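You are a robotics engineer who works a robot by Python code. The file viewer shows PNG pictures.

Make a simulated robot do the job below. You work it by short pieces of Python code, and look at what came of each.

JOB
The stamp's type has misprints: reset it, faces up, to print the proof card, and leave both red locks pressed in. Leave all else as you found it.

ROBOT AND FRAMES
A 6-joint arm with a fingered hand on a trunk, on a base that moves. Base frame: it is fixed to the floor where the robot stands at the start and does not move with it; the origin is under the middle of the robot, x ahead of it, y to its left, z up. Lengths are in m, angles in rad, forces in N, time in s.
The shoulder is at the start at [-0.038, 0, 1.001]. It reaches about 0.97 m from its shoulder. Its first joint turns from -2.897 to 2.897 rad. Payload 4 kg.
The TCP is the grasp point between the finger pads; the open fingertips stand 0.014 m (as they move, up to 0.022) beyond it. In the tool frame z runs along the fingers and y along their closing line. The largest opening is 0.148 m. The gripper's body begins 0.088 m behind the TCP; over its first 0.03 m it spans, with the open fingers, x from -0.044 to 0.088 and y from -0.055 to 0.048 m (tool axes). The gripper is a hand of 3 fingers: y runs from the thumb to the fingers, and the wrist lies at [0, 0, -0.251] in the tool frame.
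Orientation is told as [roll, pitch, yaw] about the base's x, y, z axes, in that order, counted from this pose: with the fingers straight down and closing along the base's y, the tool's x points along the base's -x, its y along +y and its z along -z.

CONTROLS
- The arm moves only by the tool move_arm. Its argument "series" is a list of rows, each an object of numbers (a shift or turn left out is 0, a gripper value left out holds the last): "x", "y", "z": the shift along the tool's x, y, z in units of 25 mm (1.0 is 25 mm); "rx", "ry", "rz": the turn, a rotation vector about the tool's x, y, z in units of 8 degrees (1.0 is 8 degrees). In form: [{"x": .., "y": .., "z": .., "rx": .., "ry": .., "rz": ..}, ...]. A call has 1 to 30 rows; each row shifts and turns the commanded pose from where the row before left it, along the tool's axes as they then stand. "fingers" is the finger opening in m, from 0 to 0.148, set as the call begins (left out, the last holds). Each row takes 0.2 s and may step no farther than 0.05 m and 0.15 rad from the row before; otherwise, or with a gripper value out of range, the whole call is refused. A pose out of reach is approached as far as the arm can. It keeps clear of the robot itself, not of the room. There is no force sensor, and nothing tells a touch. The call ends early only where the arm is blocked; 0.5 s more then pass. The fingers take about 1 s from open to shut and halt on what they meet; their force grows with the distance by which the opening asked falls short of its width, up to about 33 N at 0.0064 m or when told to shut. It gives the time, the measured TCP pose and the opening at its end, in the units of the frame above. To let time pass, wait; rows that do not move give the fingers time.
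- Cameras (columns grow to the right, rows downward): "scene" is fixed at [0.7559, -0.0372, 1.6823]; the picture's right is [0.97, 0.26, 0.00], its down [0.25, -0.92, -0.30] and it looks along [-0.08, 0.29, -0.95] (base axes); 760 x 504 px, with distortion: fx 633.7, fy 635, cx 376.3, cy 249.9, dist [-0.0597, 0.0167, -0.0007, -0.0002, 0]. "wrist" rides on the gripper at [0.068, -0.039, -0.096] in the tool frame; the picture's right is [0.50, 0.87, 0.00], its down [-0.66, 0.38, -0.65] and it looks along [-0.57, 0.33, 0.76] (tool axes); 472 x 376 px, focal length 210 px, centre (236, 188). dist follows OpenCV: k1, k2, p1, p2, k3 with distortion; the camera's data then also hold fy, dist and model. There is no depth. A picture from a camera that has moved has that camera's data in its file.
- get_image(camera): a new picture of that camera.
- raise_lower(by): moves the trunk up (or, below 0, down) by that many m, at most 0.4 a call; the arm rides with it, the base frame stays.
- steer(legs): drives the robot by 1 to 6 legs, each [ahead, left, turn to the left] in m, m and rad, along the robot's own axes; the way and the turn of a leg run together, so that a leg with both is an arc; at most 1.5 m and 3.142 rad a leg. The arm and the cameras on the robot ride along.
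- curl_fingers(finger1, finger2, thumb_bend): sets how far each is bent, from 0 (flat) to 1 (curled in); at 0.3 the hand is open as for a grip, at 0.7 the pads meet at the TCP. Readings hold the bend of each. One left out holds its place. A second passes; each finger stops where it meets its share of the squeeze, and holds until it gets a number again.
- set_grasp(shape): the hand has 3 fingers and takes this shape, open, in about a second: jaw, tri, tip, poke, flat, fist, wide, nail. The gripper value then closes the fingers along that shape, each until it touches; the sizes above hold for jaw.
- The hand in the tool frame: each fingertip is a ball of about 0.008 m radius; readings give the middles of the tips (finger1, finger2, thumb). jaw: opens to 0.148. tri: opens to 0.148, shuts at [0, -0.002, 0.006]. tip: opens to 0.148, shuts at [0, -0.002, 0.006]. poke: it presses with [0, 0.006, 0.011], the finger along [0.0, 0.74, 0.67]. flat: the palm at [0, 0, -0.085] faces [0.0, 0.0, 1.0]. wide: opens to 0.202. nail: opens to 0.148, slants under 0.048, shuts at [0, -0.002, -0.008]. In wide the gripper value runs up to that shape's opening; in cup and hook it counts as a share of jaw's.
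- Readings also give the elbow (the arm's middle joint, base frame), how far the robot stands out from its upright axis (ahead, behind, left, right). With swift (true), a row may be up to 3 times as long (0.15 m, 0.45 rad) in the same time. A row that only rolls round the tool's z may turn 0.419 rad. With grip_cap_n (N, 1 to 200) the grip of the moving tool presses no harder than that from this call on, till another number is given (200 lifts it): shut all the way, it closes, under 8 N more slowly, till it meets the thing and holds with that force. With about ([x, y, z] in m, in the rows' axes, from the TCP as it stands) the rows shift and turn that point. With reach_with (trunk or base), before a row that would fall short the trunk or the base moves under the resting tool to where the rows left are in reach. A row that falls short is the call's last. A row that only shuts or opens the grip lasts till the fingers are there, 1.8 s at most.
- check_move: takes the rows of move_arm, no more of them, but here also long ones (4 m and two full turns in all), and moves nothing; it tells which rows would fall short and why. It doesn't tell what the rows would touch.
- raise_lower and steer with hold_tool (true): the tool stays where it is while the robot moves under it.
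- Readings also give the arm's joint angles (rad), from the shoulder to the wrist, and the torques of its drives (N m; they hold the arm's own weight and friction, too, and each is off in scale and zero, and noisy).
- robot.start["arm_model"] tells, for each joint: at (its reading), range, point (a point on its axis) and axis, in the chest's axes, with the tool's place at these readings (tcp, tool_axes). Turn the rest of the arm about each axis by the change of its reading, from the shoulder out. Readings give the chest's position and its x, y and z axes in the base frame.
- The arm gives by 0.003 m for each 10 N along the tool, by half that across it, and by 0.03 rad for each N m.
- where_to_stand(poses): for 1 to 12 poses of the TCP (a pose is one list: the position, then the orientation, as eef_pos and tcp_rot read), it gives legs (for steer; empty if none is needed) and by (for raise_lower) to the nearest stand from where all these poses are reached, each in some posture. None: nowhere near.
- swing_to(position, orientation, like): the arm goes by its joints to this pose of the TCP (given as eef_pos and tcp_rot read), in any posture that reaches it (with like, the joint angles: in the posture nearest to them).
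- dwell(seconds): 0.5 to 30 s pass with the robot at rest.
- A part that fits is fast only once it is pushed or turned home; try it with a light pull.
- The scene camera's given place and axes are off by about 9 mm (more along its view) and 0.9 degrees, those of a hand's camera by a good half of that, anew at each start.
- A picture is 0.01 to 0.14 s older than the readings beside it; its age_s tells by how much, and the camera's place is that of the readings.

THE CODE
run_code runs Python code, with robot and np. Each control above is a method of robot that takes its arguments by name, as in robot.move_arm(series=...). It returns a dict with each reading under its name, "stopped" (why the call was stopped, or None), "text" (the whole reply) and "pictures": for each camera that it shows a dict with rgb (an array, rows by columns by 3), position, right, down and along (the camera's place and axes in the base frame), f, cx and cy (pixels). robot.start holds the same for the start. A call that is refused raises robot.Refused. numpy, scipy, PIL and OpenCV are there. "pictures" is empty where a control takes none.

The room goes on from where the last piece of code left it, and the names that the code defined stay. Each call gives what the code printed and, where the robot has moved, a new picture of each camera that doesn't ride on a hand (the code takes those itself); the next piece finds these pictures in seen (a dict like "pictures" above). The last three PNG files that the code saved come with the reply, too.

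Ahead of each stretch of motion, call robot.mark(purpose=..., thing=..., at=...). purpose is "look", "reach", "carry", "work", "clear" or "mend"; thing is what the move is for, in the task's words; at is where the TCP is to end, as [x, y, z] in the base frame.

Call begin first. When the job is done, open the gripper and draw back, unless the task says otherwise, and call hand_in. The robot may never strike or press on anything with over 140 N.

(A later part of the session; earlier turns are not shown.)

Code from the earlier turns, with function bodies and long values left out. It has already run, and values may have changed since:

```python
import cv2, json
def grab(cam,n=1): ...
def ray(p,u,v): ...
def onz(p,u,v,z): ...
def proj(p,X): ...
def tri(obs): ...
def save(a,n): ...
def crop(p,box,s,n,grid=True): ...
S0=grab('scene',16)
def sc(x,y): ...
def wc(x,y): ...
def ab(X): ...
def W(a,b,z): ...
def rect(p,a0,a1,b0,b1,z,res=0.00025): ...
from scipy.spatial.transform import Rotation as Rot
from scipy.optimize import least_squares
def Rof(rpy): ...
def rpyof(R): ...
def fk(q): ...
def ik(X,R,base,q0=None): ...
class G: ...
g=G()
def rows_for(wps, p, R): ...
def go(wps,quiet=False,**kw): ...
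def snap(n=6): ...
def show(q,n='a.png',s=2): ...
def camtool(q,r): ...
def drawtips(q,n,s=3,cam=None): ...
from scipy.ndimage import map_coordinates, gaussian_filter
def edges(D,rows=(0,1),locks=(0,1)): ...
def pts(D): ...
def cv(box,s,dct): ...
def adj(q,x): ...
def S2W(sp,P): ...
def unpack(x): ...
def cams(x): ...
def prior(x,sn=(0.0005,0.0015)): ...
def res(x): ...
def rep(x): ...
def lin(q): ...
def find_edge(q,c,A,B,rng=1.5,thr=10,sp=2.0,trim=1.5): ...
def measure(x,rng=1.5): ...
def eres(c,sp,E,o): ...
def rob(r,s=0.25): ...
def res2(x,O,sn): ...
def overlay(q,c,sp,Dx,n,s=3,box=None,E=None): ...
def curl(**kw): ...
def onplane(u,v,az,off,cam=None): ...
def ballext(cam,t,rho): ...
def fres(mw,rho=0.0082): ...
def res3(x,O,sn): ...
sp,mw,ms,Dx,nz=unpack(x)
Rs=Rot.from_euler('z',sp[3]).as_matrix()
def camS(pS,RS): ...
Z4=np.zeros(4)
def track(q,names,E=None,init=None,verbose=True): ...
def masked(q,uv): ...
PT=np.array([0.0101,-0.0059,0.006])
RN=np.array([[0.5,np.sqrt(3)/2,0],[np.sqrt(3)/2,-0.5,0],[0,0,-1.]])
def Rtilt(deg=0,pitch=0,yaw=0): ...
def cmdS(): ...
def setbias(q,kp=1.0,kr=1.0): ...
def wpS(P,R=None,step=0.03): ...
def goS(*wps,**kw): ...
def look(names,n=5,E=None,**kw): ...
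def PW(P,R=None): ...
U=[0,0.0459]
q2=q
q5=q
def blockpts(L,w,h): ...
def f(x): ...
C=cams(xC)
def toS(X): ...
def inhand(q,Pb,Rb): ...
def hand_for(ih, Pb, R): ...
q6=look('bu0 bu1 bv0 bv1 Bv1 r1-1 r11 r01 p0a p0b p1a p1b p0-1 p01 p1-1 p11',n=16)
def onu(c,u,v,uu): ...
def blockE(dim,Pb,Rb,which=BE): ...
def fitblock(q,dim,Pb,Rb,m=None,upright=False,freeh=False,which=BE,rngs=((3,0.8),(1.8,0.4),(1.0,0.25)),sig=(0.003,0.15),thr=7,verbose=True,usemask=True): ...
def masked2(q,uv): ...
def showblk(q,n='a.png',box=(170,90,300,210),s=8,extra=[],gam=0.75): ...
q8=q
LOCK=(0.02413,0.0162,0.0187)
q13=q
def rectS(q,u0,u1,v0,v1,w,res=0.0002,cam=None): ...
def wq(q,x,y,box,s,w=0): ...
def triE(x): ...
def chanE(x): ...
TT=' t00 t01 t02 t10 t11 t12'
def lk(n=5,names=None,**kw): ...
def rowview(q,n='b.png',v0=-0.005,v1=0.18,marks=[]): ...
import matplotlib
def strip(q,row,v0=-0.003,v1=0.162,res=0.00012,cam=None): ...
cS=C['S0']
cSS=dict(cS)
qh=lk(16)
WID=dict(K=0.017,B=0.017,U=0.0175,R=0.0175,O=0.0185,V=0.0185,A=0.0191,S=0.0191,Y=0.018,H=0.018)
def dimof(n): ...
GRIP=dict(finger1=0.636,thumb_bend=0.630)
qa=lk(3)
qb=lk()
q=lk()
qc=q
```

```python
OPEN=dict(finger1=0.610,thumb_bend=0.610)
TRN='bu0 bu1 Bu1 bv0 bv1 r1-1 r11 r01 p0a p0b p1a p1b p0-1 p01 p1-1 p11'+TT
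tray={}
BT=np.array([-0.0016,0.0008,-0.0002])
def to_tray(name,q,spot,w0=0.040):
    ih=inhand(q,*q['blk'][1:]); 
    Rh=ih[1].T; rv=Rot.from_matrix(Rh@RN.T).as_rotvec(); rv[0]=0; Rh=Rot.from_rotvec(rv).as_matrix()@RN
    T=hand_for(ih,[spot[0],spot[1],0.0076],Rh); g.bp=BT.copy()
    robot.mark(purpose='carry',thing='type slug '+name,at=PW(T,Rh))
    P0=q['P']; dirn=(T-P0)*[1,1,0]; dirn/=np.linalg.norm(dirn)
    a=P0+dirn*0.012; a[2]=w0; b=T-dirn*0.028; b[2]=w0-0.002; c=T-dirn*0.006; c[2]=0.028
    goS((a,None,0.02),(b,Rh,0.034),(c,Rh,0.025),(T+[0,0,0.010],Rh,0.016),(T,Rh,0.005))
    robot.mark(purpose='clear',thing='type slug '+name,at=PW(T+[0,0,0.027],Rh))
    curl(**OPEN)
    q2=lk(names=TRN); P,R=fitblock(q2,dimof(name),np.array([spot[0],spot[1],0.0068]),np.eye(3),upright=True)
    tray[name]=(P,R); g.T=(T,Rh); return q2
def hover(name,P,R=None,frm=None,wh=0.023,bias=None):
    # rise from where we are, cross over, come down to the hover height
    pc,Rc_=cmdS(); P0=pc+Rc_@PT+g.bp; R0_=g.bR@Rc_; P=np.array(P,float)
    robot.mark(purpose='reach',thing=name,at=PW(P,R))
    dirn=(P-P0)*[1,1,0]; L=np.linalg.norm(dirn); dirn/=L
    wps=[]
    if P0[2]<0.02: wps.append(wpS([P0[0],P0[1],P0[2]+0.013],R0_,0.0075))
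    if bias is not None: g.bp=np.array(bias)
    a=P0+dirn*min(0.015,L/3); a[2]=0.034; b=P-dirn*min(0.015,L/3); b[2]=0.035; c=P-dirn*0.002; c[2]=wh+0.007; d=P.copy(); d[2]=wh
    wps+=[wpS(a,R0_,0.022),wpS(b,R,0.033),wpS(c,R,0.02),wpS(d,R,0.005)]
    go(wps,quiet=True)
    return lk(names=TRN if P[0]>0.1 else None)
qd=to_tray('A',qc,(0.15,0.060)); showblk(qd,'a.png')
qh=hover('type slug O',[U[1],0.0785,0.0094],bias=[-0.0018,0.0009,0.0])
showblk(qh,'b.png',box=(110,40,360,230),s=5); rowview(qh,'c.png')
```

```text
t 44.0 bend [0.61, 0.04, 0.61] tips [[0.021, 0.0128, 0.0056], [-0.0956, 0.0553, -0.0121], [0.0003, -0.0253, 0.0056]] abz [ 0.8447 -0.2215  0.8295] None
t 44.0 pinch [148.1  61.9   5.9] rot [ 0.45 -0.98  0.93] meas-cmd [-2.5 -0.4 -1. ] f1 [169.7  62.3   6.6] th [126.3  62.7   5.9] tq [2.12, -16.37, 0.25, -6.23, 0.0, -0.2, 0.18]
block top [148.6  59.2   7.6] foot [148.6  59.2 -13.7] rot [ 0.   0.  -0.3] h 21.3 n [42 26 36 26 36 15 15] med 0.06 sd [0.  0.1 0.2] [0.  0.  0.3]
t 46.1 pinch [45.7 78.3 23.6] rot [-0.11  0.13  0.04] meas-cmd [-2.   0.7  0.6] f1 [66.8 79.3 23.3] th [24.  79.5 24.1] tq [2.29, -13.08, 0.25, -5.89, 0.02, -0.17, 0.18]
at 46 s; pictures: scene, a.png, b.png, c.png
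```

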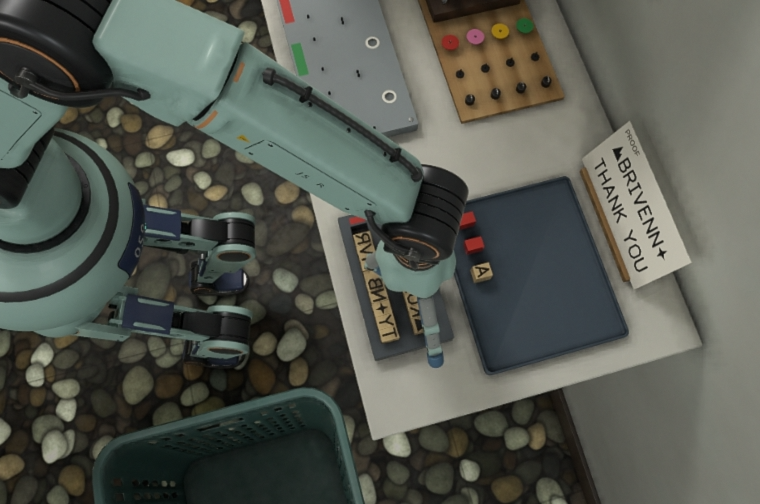

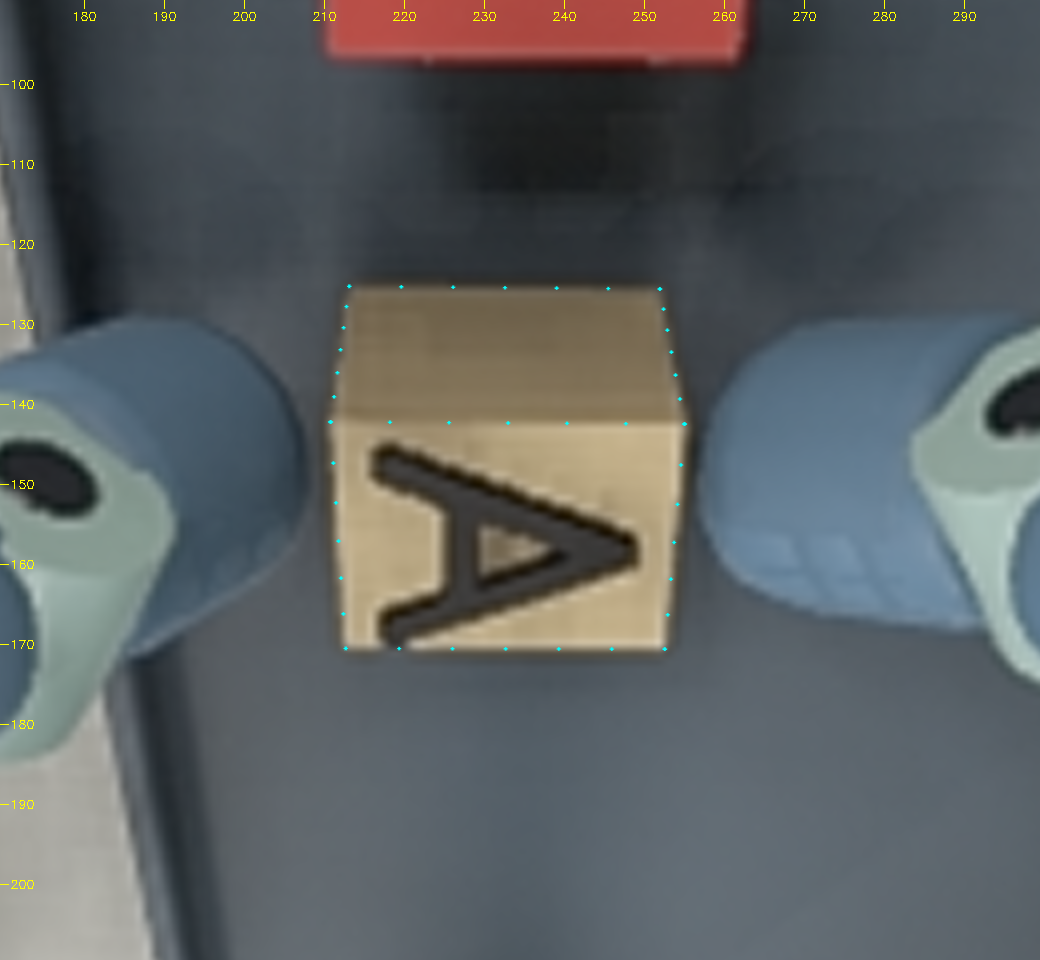

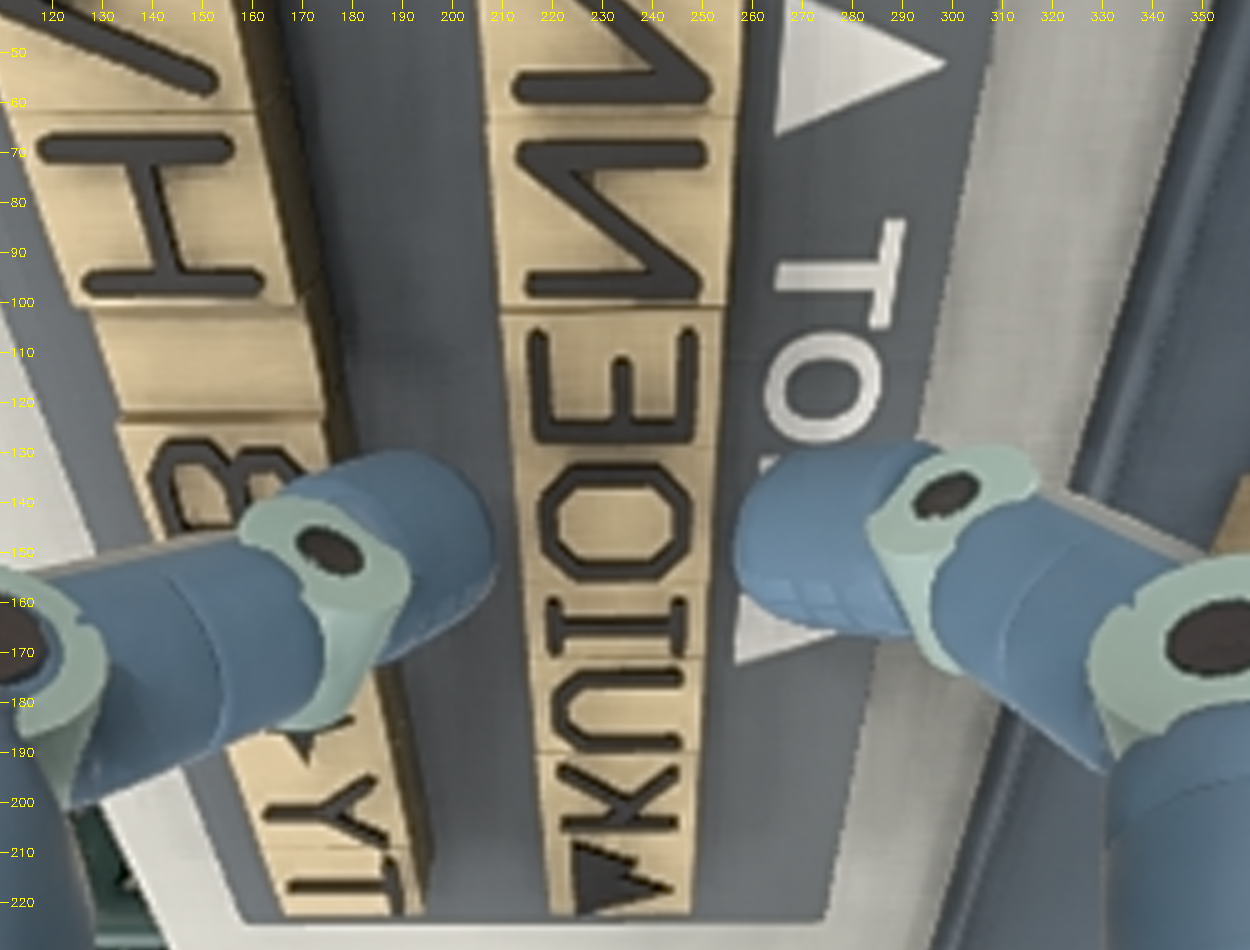

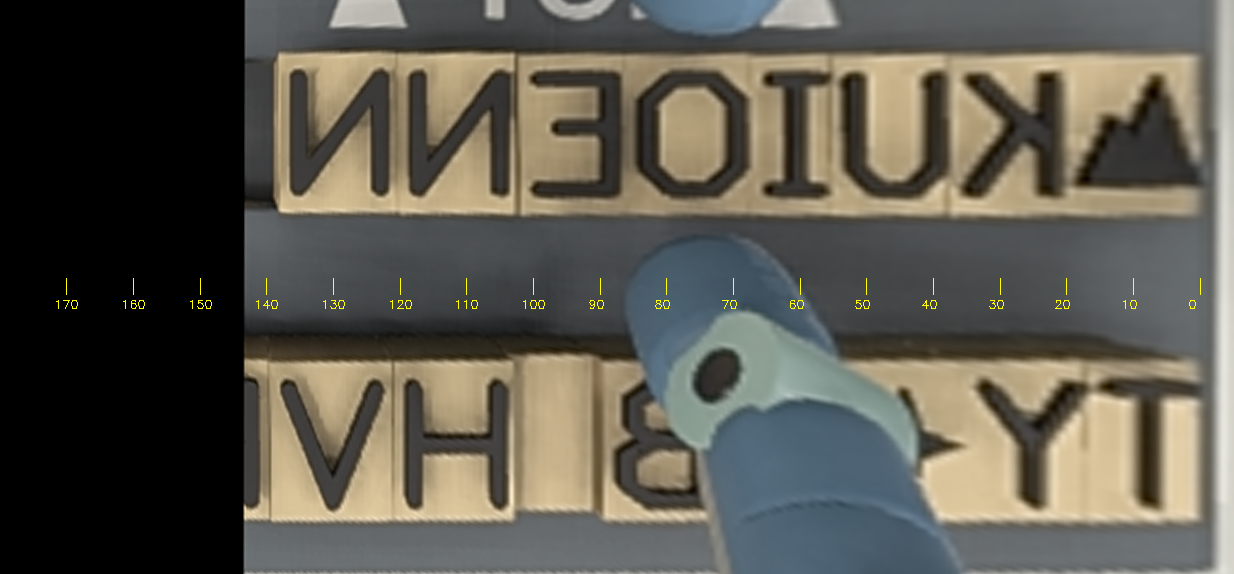

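```python
def pick(name,qh,P,shift=0.0,R=None,wtop=0.0119,lift=0.035,grip=None):
    # P: pinch target; qh: picture at the hover
    setbias(qh,0.7,0.7); P=np.array(P,float)
    goS((P,R,0.006))
    curl(**(grip or GRIP))
    qb=lk(names=TRN if P[0]>0.1 else None)
    robot.mark(purpose='carry',thing='type slug '+name,at=PW([P[0],P[1]+shift,lift],R))
    wps=[]
    if shift: wps+=[(P+[0,0.0013,0.0015],R,0.003),(P+[0,shift+0.0013,0.002],R,0.0018)]
    v=P[1]+(shift+0.001 if shift else 0)
    wps+=[([P[0],v,P[2]+0.012],R,0.005),([P[0],v,lift],R,0.008)]
    goS(*wps)
    q=lk(names=TRN if P[0]>0.1 else None)
    fitblock(q,dimof(name) if name in WID else LOCK,q['P']+[0.0005,-0.0022,wtop-qb['P'][2]],np.eye(3))
    return qb,q
qb,qc=pick('O',qh,[U[1]+0.0002,0.0782,0.0094],0.0035)
showblk(qc,'a.png',box=(170,50,300,210),s=7); rowview(qc,'b.png')
```

```text
t 48.3 bend [0.63, 0.04, 0.63] tips [[0.0176, 0.0114, 0.0057], [-0.0956, 0.0553, -0.0121], [-0.0006, -0.0203, 0.006]] abz [ 0.7417 -0.204   0.8329] None
t 48.3 pinch [45.4 78.7  9.6] rot [0.04 0.02 0.03] meas-cmd [-2.6  1.3  0.6] f1 [64.1 76.6  9.9] th [27.6 76.7  9.6] tq [2.76, -12.51, 0.27, -5.44, -0.31, -0.46, 0.18]
t 50.2 pinch [46.6 81.8 34.6] rot [-0.19  0.09  0.04] meas-cmd [-1.4 -0.1  0.1] f1 [65.3 81.3 34.2] th [30.5 80.  35.8] tq [2.22, -12.75, 0.19, -6.09, -0.05, -0.11, 0.17]
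block top [47.8 78.4 36.9] foot [46.8 79.4 15.6] rot [2.7 2.9 1.2] h 21.3 n [22 11 37 14 37 15 17] med 0.14 sd [0.1 0.2 0.3] [0.3 0.6 0.5]
at 50 s; pictures: scene, a.png, b.png
```

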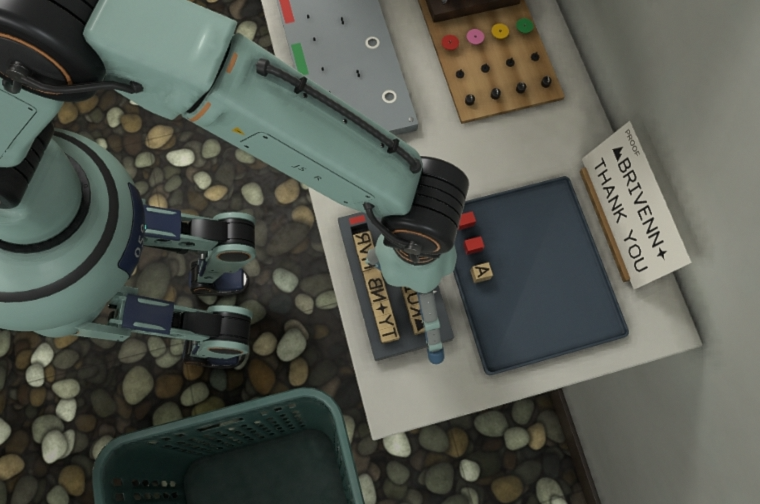

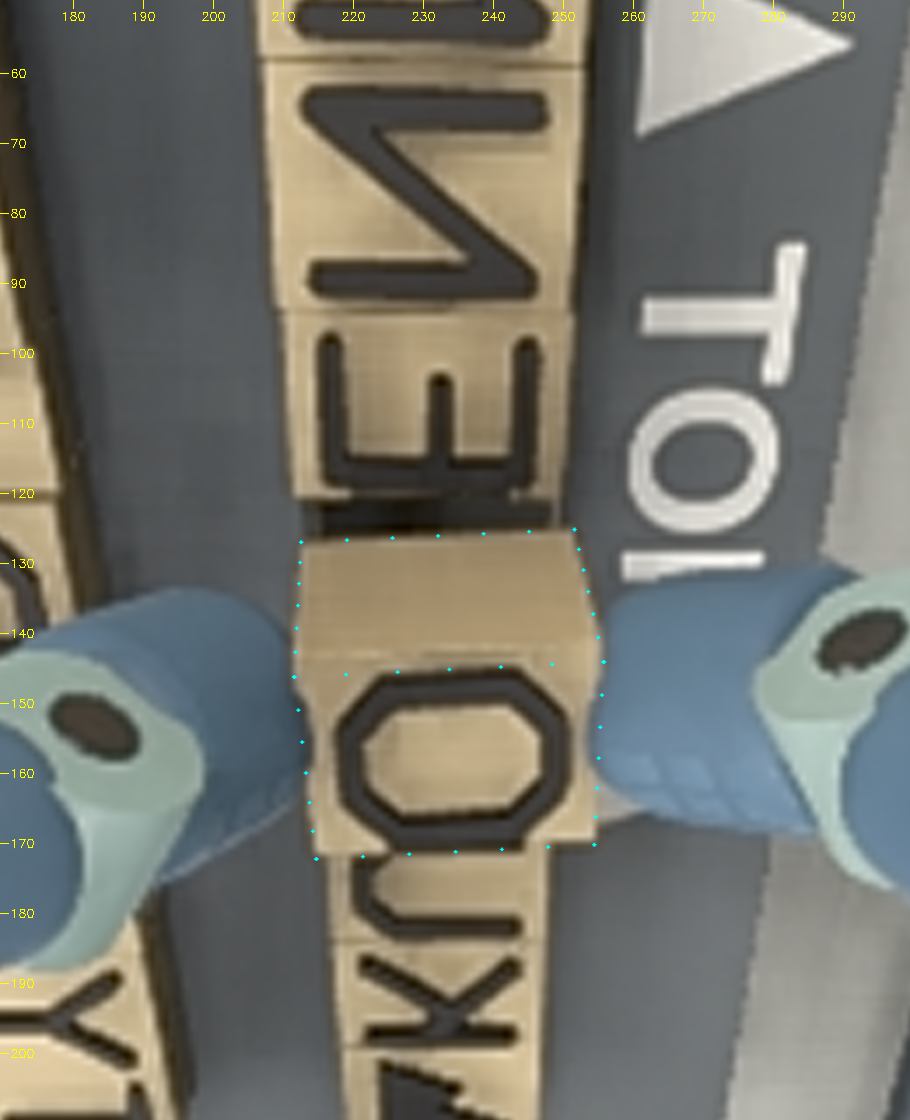

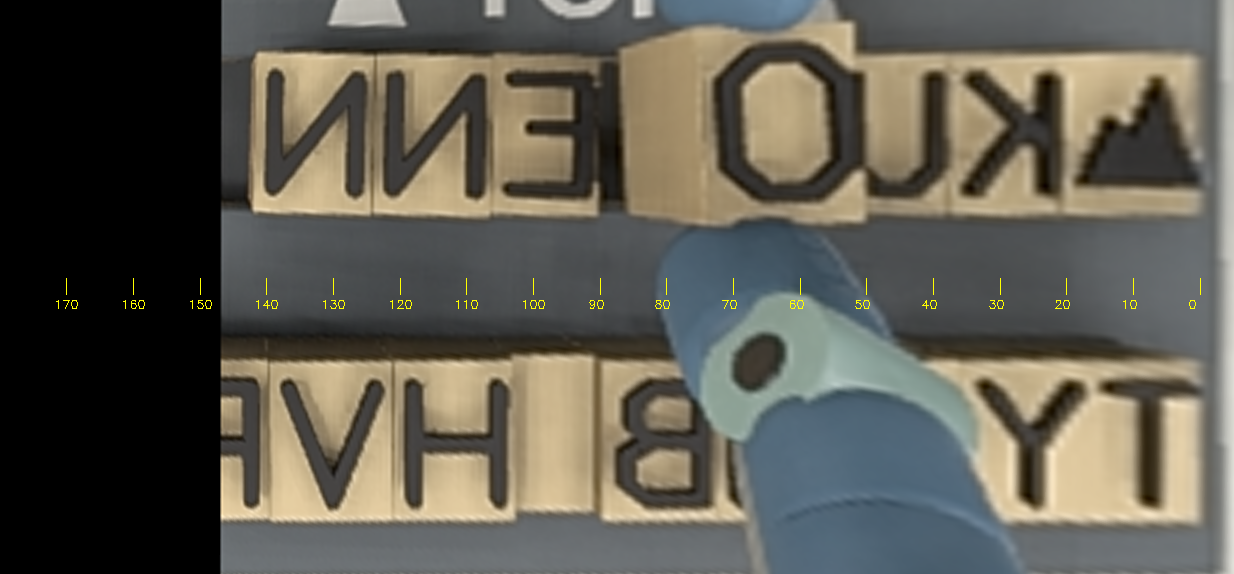

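```python
def bright(q,uv):
    return float(map_coordinates(lin(q)[...,0],[[uv[1]],[uv[0]]],order=1)[0])
def blk_edges(q,E,rng,thr,wood,skip=()):
    c=q['cam']; o=[]
    for j,(nm,A,B) in enumerate(E):
        if nm in skip: continue
        th_=3 if nm=='tn0tn1' else thr
        f=[k for k in find_edge(q,c,A,B,rng=rng,thr=th_,sp=1.0,trim=1.2) if not masked2(q,k[1])]
        if wood and nm in('tn0tn1','tf0tf1'):
            ref=np.median([bright(q,proj(c,E[4][1]*.25+E[4][2]*.25+E[0][1]*.25+E[0][2]*.25)[0]+[d,0]) for d in(-8,0,8)])
            if nm=='tn0tn1': f=[k for k in f if min(bright(q,k[1]+[0,d]) for d in(-1.5,0,1,2))>0.7*ref]
            else: f=[k for k in f if min(bright(q,k[1]+[0,d]) for d in(-2.5,-1.5))>0.65*ref and not(0.17<k[0]<0.83 and min(bright(q,k[1]+[0,d]) for d in(-3.5,-4.5))<0.6*ref)]
        wgt=1/np.sqrt(max(1,len(f)/6)); o+=[(j,t,*uv,*nr,wgt) for t,uv,nr in f]
    return np.array(o)
def fitblock(q,dim,Pb,Rb,upright=False,sig=(0.002,0.06),thr=7,verbose=True,skip=(),freew=False,m=None):
    c=q['cam']; wood=dim is not LOCK; best=None
    mk=lambda x:((dim[0],dim[1]+x[6],dim[2]),Pb+x[:3],Rot.from_rotvec(x[3:6]).as_matrix()@Rb)
    pr=lambda x:np.r_[x[:3]/sig[0],x[3:5]/(0.0005 if upright else sig[1]),x[5]/sig[1],x[6]/(0.001 if freew else 0.00015)]
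    x=np.zeros(7); st=((3.5,1.0,('tn0tn1','tf0tf1')),(2.5,0.6,()),(1.5,0.35,()),(1.0,0.25,()))
    if m:
        def f(x):
            d,P,R=mk(x); B=blockpts(*d); return np.r_[(proj(c,np.array([B[k] for k in m])@R.T+P)-np.array(list(m.values()))).ravel()/0.4,pr(x)*0.3]
        x=least_squares(f,x,x_scale=0.001).x; st=st[-2:]
    for rng,sc_,sk in st:
        o=blk_edges(q,blockE(*mk(x)),rng,thr,wood,tuple(sk)+tuple(skip))
        s=least_squares(lambda x:np.r_[rob(eres(c,Z4,blockE(*mk(x)),o),sc_)*o[:,6],pr(x)],x,x_scale=0.001); x=s.x
    d,P,R=mk(x); sd=np.sqrt(np.diag(np.linalg.inv(s.jac.T@s.jac))); foot=P+R@[0,0,-d[2]]
    if verbose: print('  block top',np.round(P*1000,1),'foot',np.round(foot*1000,2),'rot',np.round(np.degrees(Rot.from_matrix(R).as_rotvec()),1),'w',round(d[1]*1000,1),'n',np.bincount(o[:,0].astype(int),minlength=7),'med',round(float(np.median(abs(eres(c,Z4,blockE(d,P,R),o)))),2))
    q['blk']=(d,P,R); return P,R
fitblock(qc,dimof('O'),qc['P']+[0.0005,-0.0022,0.0023],np.eye(3),freew=True); showblk(qc,'c.png')
qd=to_tray('O',qc,(0.15,0.020))
qh=hover('type slug V',[U[0],0.1316,0.0106],bias=[-0.0016,0.0009,0.0])
showblk(qh,'a.png',box=(110,40,360,230),s=5); rowview(qh,'b.png')
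```

```text
block top [47.8 79.  36.2] foot [46.79 78.55 14.91] rot [-1.2  2.6  1.8] w 18.9 n [31 12 11 16 36 14 14] med 0.12
t 53.1 bend [0.61, 0.04, 0.61] tips [[0.0208, 0.0126, 0.0058], [-0.0956, 0.0553, -0.0121], [-0.0001, -0.0252, 0.0069]] abz [ 0.8447 -0.2602  0.8297] None
t 53.1 pinch [148.7  22.9   6.8] rot [ 0.31 -2.53 -1.69] meas-cmd [-1.9  0.9  0.6] f1 [170.1  22.3   7.9] th [127.   24.4   4.9] tq [2.28, -16.76, 0.1, -6.18, 0.02, -0.23, 0.18]
  block top [149.   21.3   8.4] foot [149.03  21.3  -12.88] rot [-0.   0.  -1.4] w 18.7 n [42 26 12 26 37 15 15] med 0.11
t 55.8 pinch [  0.5 131.5  23.6] rot [ 0.11 -0.02 -0.16] meas-cmd [-1.1  0.8  0.6] f1 [ 21.8 131.5  23.8] th [-21.3 132.4  22.7] tq [1.89, -11.22, 0.22, -5.63, -0.03, -0.27, 0.19]
at 56 s; pictures: scene, c.png, a.png, b.png
```

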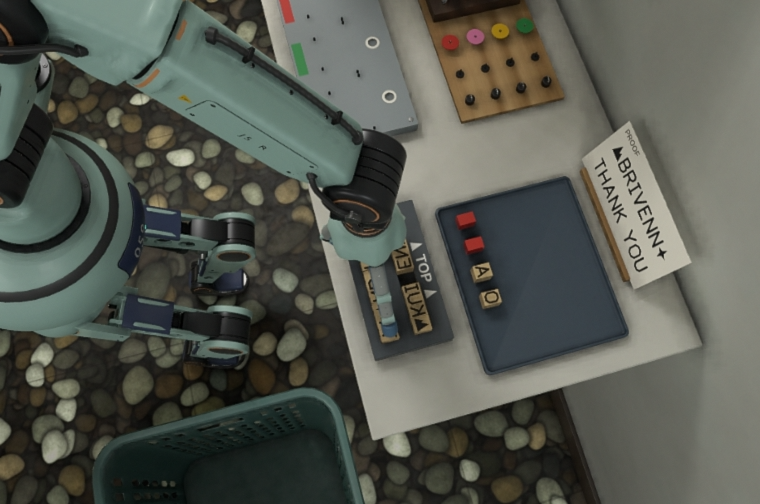

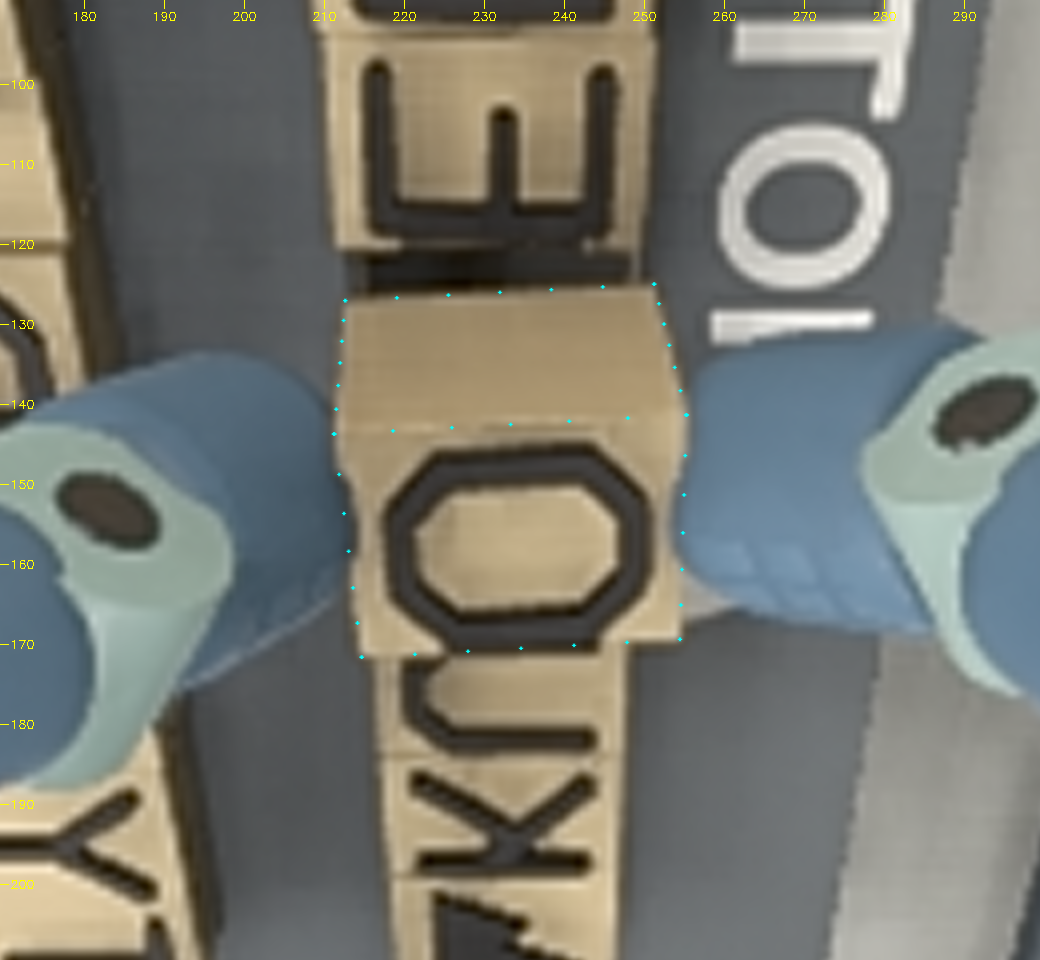

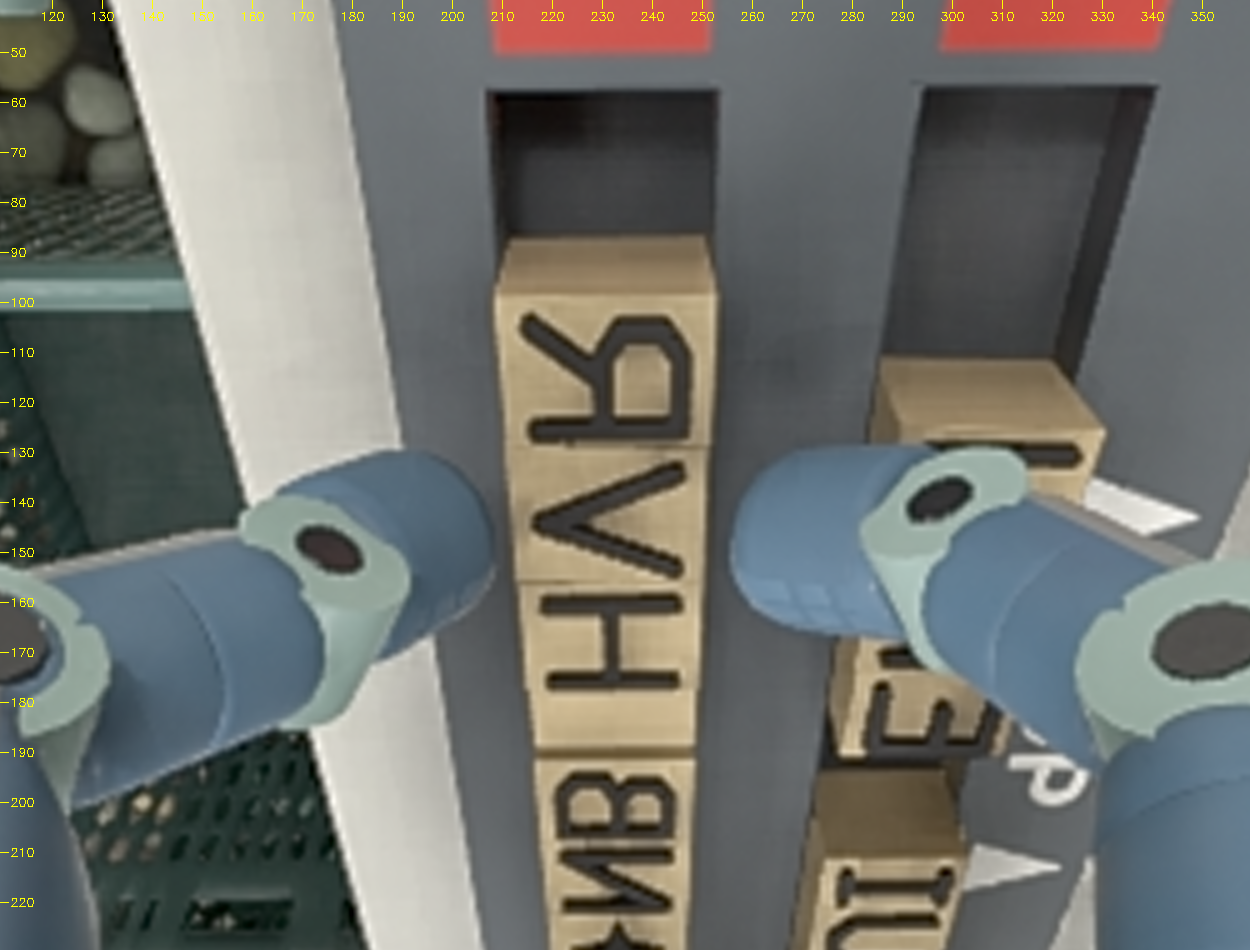

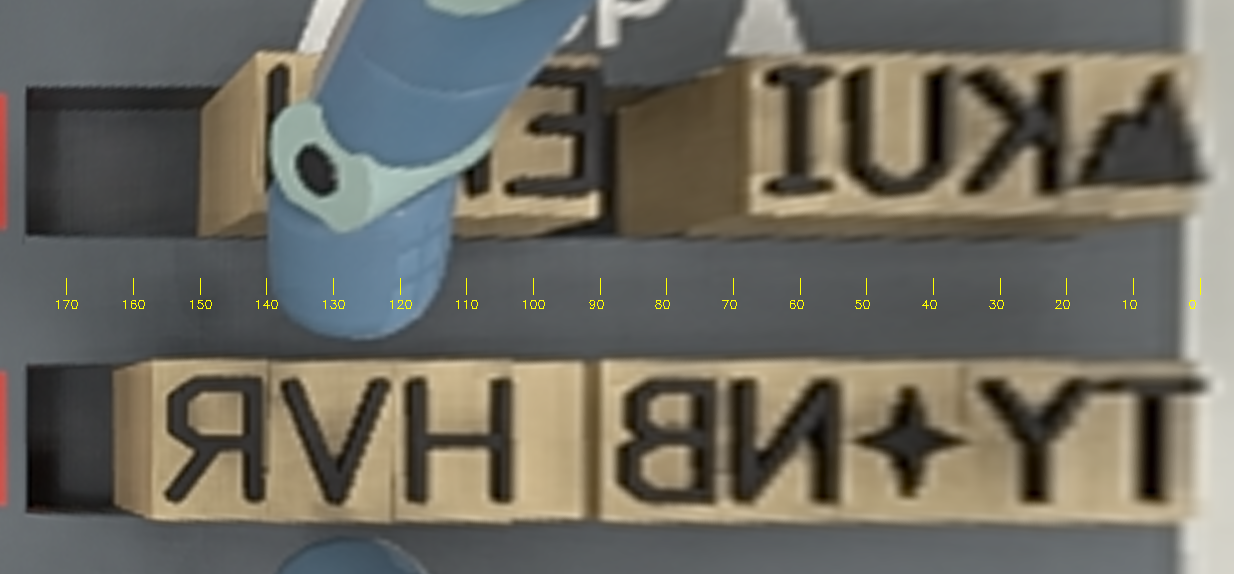

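```python
def edge_off(q,A,B,axis,rng=1.5,thr=6):
    f=[k for k in find_edge(q,q['cam'],np.array(A,float),np.array(B,float),rng=rng,thr=thr,sp=1.0) if not masked(q,k[1])]
    if len(f)<3: return None
    v=np.array([onz(q['cam'],*k[1],A[2])[axis] for k in f]); return round(float(np.median(v))*1000,2),len(f)
for nm,qq in (('qh',qh),('q13',q13),('q5',q5),('qa',qa)):
    for k in(0,1):
        print(nm,k,[edge_off(qq,(U[k]+s*0.0123,0.163,0),(U[k]+s*0.0123,0.174,0),0) for s in(-1,1)],edge_off(qq,(U[k]-0.011,0.1745,0),(U[k]+0.011,0.1745,0),1))
print('R top',[edge_off(qh,(s*0.012,0.122,0.0119),(s*0.012,0.156,0.0119),0) for s in(-1,1)])
qb,qc=pick('V',qh,[U[0]-0.0003,0.1316,0.0104],0.0035)
showblk(qc,'a.png',box=(170,50,300,210),s=7); showblk(qb,'b.png',box=(150,70,350,210),s=6)
```

```text
qh 0 [(-12.47, 20), (12.35, 20)] (174.11, 39)
qh 1 [(33.41, 20), (58.22, 21)] (174.28, 39)
q13 0 [(-12.48, 12), (12.34, 12)] (174.17, 29)
q13 1 [(33.33, 12), (58.2, 12)] (174.22, 28)
q5 0 [(-12.73, 3), (12.52, 13)] (174.13, 30)
q5 1 [(33.28, 12), (58.14, 11)] (174.32, 30)
qa 0 [(-12.39, 18), (12.43, 17)] (174.05, 38)
qa 1 [(33.4, 17), (58.3, 17)] (174.21, 38)
R top [(-12.06, 51), (12.0, 51)]
t 57.8 bend [0.63, 0.04, 0.63] tips [[0.0185, 0.0102, 0.0066], [-0.0956, 0.0553, -0.0121], [-0.0002, -0.0192, 0.0054]] abz [ 0.6963 -0.1508  0.8353] None
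t 57.8 pinch [ -0.9 132.   10.7] rot [ 0.13 -0.01 -0.16] meas-cmd [-1.9  1.2  0.7] f1 [ 17.2 131.1  10.1] th [-17.6 129.7  11.3] tq [2.23, -11.6, 0.07, -5.59, -0.03, -0.29, 0.17]
t 59.9 pinch [ -1.  135.8  35.8] rot [ 0.06 -0.14 -0.17] meas-cmd [-1.9  0.6  1.2] f1 [ 17.2 135.   35.2] th [-18.9 134.3  36.3] tq [2.2, -10.96, 0.0, -5.79, 0.01, -0.17, 0.15]
  block top [ -0.2 132.6  36.6] foot [ -0.91 132.55  15.3 ] rot [-0.2  1.9  0.2] w 18.7 n [41 10 21 12 36 15 15] med 0.13
at 60 s; pictures: scene, a.png, b.png
```

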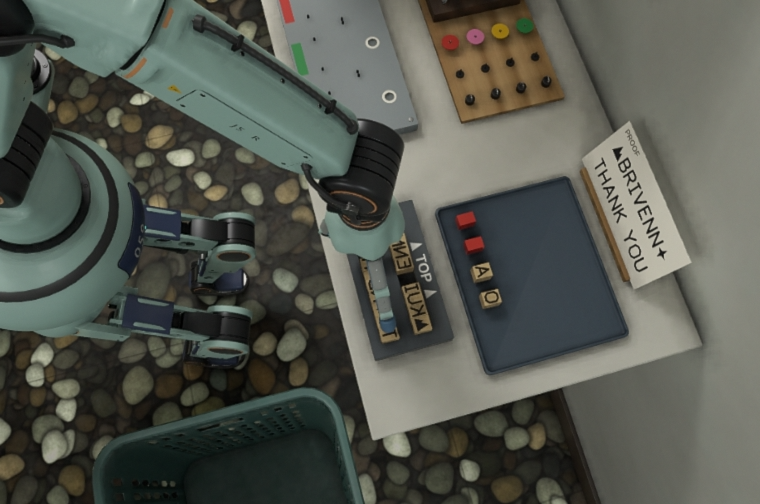

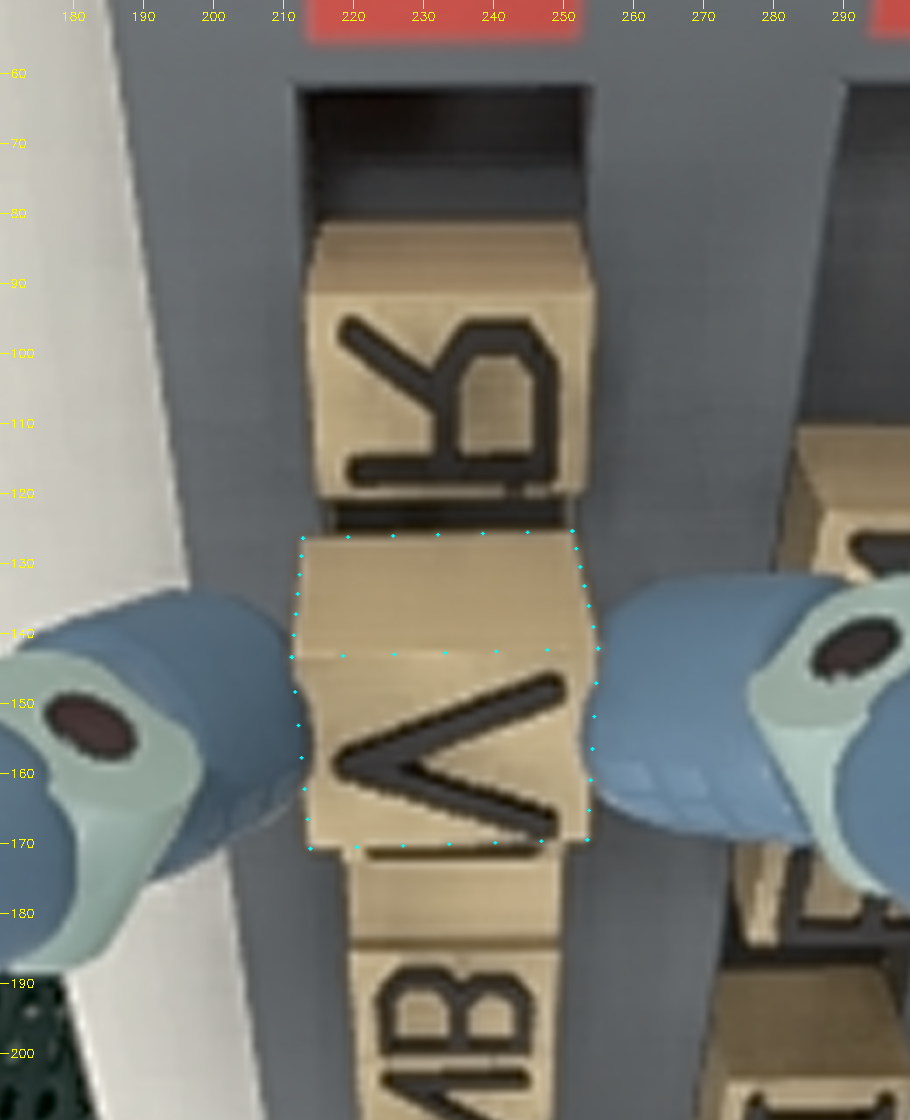

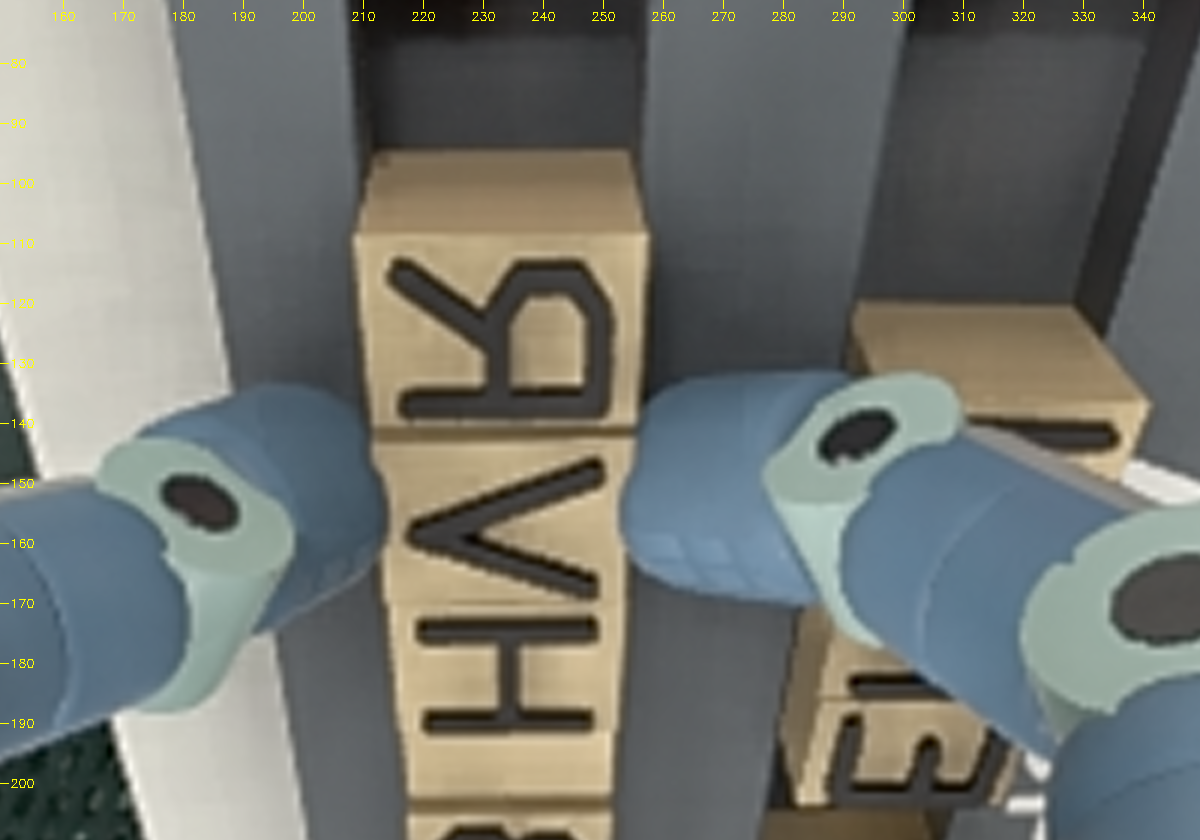

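```python
UC=[-0.00005,0.0458]
def foot_target(ih,dim,F,Rb=np.eye(3)):
    Rh=Rb@ih[1].T; return hand_for(ih,np.array(F)+Rb@[0,0,dim[2]],Rh),Rh
def held(name,q,ih,**kw):
    return fitblock(q,dimof(name) if name in WID else LOCK,q['pS']+q['RS']@ih[0],q['RS']@ih[1],sig=(0.001,0.03),**kw)
def place_hover(name,qc,row,v,bias=None,wf=0.0025):
    dim=qc['blk'][0]; ih=inhand(qc,*qc['blk'][1:]); g.ih=ih
    T,Rh=foot_target(ih,dim,[UC[row],v,wf]); P0=qc['P']
    robot.mark(purpose='carry',thing='type slug '+name,at=PW(T-[0,0,0.009],Rh))
    if bias is not None: g.bp=np.array(bias)
    dirn=(T-P0)*[1,1,0]; L=np.linalg.norm(dirn); dirn/=L; H=T[2]-wf   # pinch height with the foot at w=0
    a=P0+dirn*min(0.008,L/4); a[2]=H+0.019; b=T-dirn*min(0.012,L/4); b[2]=H+0.021; c=T.copy(); c[2]=H+0.0175; d=T.copy(); d[2]=H+0.012
    goS((a,None,0.02),(b,Rh,0.03),(c,Rh,0.02),(d,Rh,0.003),(T,Rh,0.005))
    q=lk(8); held(name,q,ih); return q
q=place_hover('V',qc,1,0.07875,bias=[-0.0018,0.0008,0.0005]); qp=q
showblk(q,'a.png',box=(170,80,300,210),s=8)
```

```text
t 61.9 pinch [44.9 82.5 22.6] rot [ 0.2  -2.09 -0.11] meas-cmd [-1.9  1.4  0.1] f1 [63.1 81.7 22.6] th [27.  81.  22.4] tq [1.94, -13.21, 0.27, -5.95, -0.03, -0.32, 0.19]
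  block top [45.7 79.6 23.6] foot [45.41 80.2   2.34] rot [ 1.7  0.8 -0.1] w 18.8 n [42 10 25 12 27 16 14] med 0.22
at 62 s; pictures: scene, a.png
```

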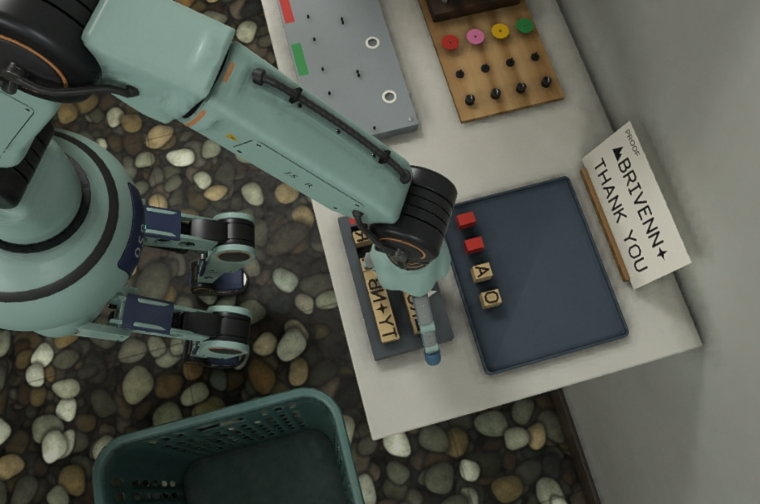

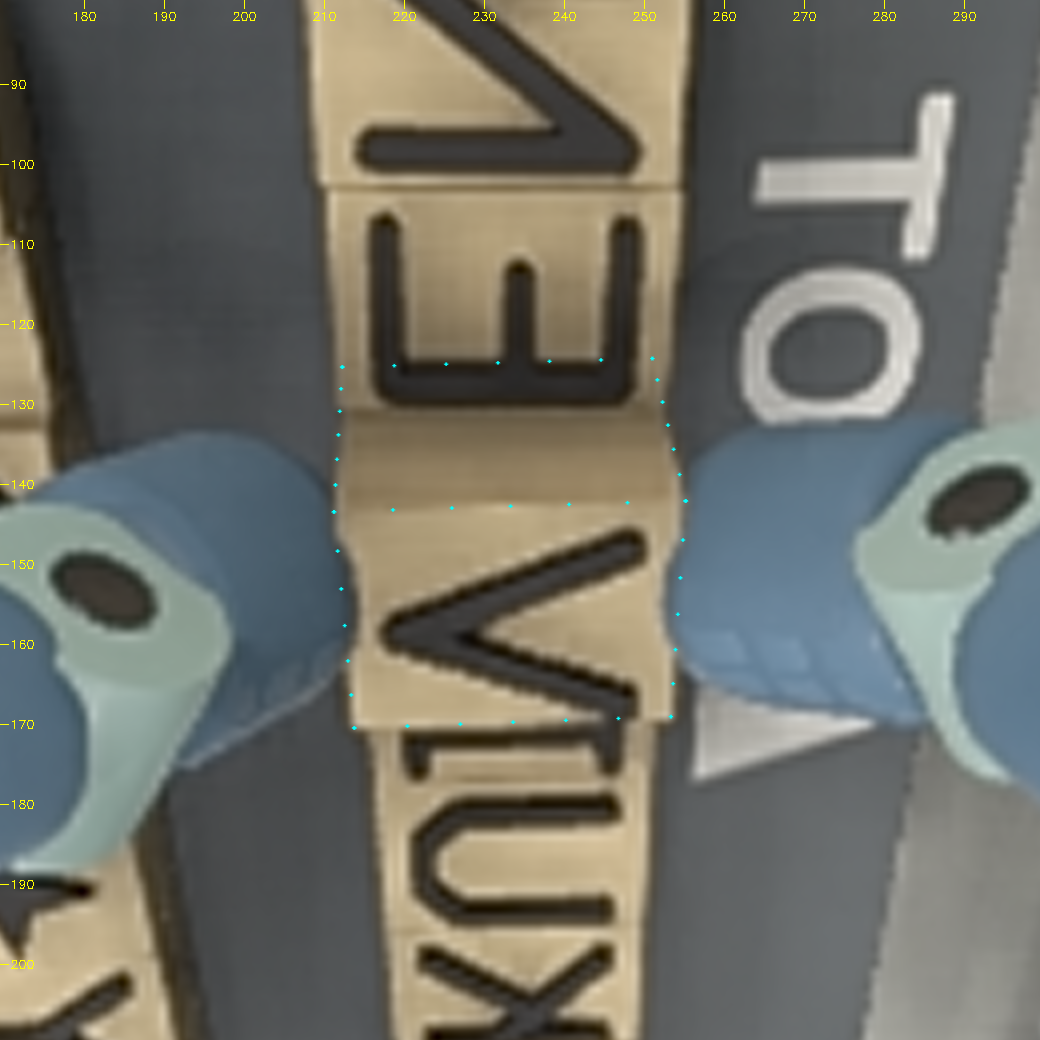

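```python
def pred(q,ih,dim):
    P=q['pS']+q['RS']@ih[0]; R=q['RS']@ih[1]; F=P+R@[0,0,-dim[2]]
    print('  pred top',np.round(P*1000,1),'foot',np.round(F*1000,2),'rot',np.round(np.degrees(Rot.from_matrix(R).as_rotvec()),1)); return P,R,F
pred(qp,g.ih,dimof('V')); held('V',qp,g.ih,skip=('bn0bn1',))
print('neighbours',[edge_off(qp,(U[1]+s*0.012,0.091,0.0119),(U[1]+s*0.012,0.105,0.0119),0) for s in(-1,1)],[edge_off(qp,(U[1]+s*0.012,0.02,0.0119),(U[1]+s*0.012,0.055,0.0119),0) for s in(-1,1)])
print(edge_off(qp,(U[1]-0.011,0.090,0.0119),(U[1]+0.011,0.090,0.0119),1))
for h in g.hist: print(np.round(h[0]*1000,0),np.round(h[1]*1000,1),np.round(np.degrees(h[2]),2))
```

```text
pred top [45.7 79.3 23.4] foot [45.67 79.3   2.08] rot [-0.1 -0.   0.3]
  block top [45.6 79.3 23.4] foot [45.81 78.96  2.14] rot [-1.  -0.4  0.3] w 18.6 n [41 10 25 12  0 12 14] med 0.14
neighbours [(33.73, 21), (57.74, 21)] [(33.78, 31), (57.95, 31)]
(90.35, 31)
[-13. 161.  48.] [-0.6  1.3  1.1] [-0.19  0.43 -0.11]
[ 46. 165.  23.] [-0.2  1.   0.8] [ 0.19  0.09 -0.04]
[ 46. 165.  35.] [-0.3 -0.1  0.5] [-0.05 -0.   -0.01]
[  0. 166.  23.] [-1.1  1.2  0.2] [-0.05  0.07  0.08]
[  2. 166.  42.] [-1.5  0.7  0.2] [-0.24  0.09  0.18]
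[ 47. 148.  23.] [-1.8  0.1 -1.2] [-0.03 -0.02  0.17]
[48. 78. 23.] [-2.   0.7  0.6] [-0.14  0.11  0.2 ]
[  2. 131.  23.] [-1.1  0.8  0.6] [0.01 0.05 0.04]
at 62 s; pictures: none, as the robot has not moved
```

```python
def rel(*ds,**kw):
    # relative moves of the commanded pose, in stamp axes: (delta, step[, rotvec about the pinch point])
    wps=[]; p=g.p.copy(); R=g.R.copy()
    for d in ds:
        p=p+Rs@np.array(d[0],float)
        if len(d)>2:
            dR=Rot.from_rotvec(Rs@np.array(d[2])).as_matrix(); c=p+R@PT; R=dR@R; p=c-R@PT
        wps.append((p.copy(),R.copy(),d[1]))
    return go(wps,quiet=True,**kw)
rel(([0.00005,-0.0002,-0.006],0.002))
q=lk(); pred(q,g.ih,dimof('V')); held('V',q,g.ih,skip=('bn0bn1',)); print(g.r['fingertips'])
showblk(q,'a.png',box=(170,80,300,210),s=8)
```

```text
t 63.0 pinch [45.  81.5 17.1] rot [ 0.17 -2.13 -0.12] meas-cmd [-1.9  0.5  0.6] f1 [63.1 80.6 17.2] th [27.1 79.9 17. ] tq [2.15, -12.96, 0.22, -5.65, -0.01, -0.27, 0.18]
  pred top [45.7 78.3 17.9] foot [45.74 78.22 -3.37] rot [-0.1 -0.   0.3]
  block top [45.7 78.3 18. ] foot [45.35 78.12 -3.25] rot [-0.6  1.1 -0.2] w 18.6 n [41 10 31 14  0 12 10] med 0.15
[[0.0185, 0.0102, 0.0066], [-0.0956, 0.0553, -0.0121], [-0.0002, -0.0206, 0.0055]]
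at 63 s; pictures: scene, a.png
```

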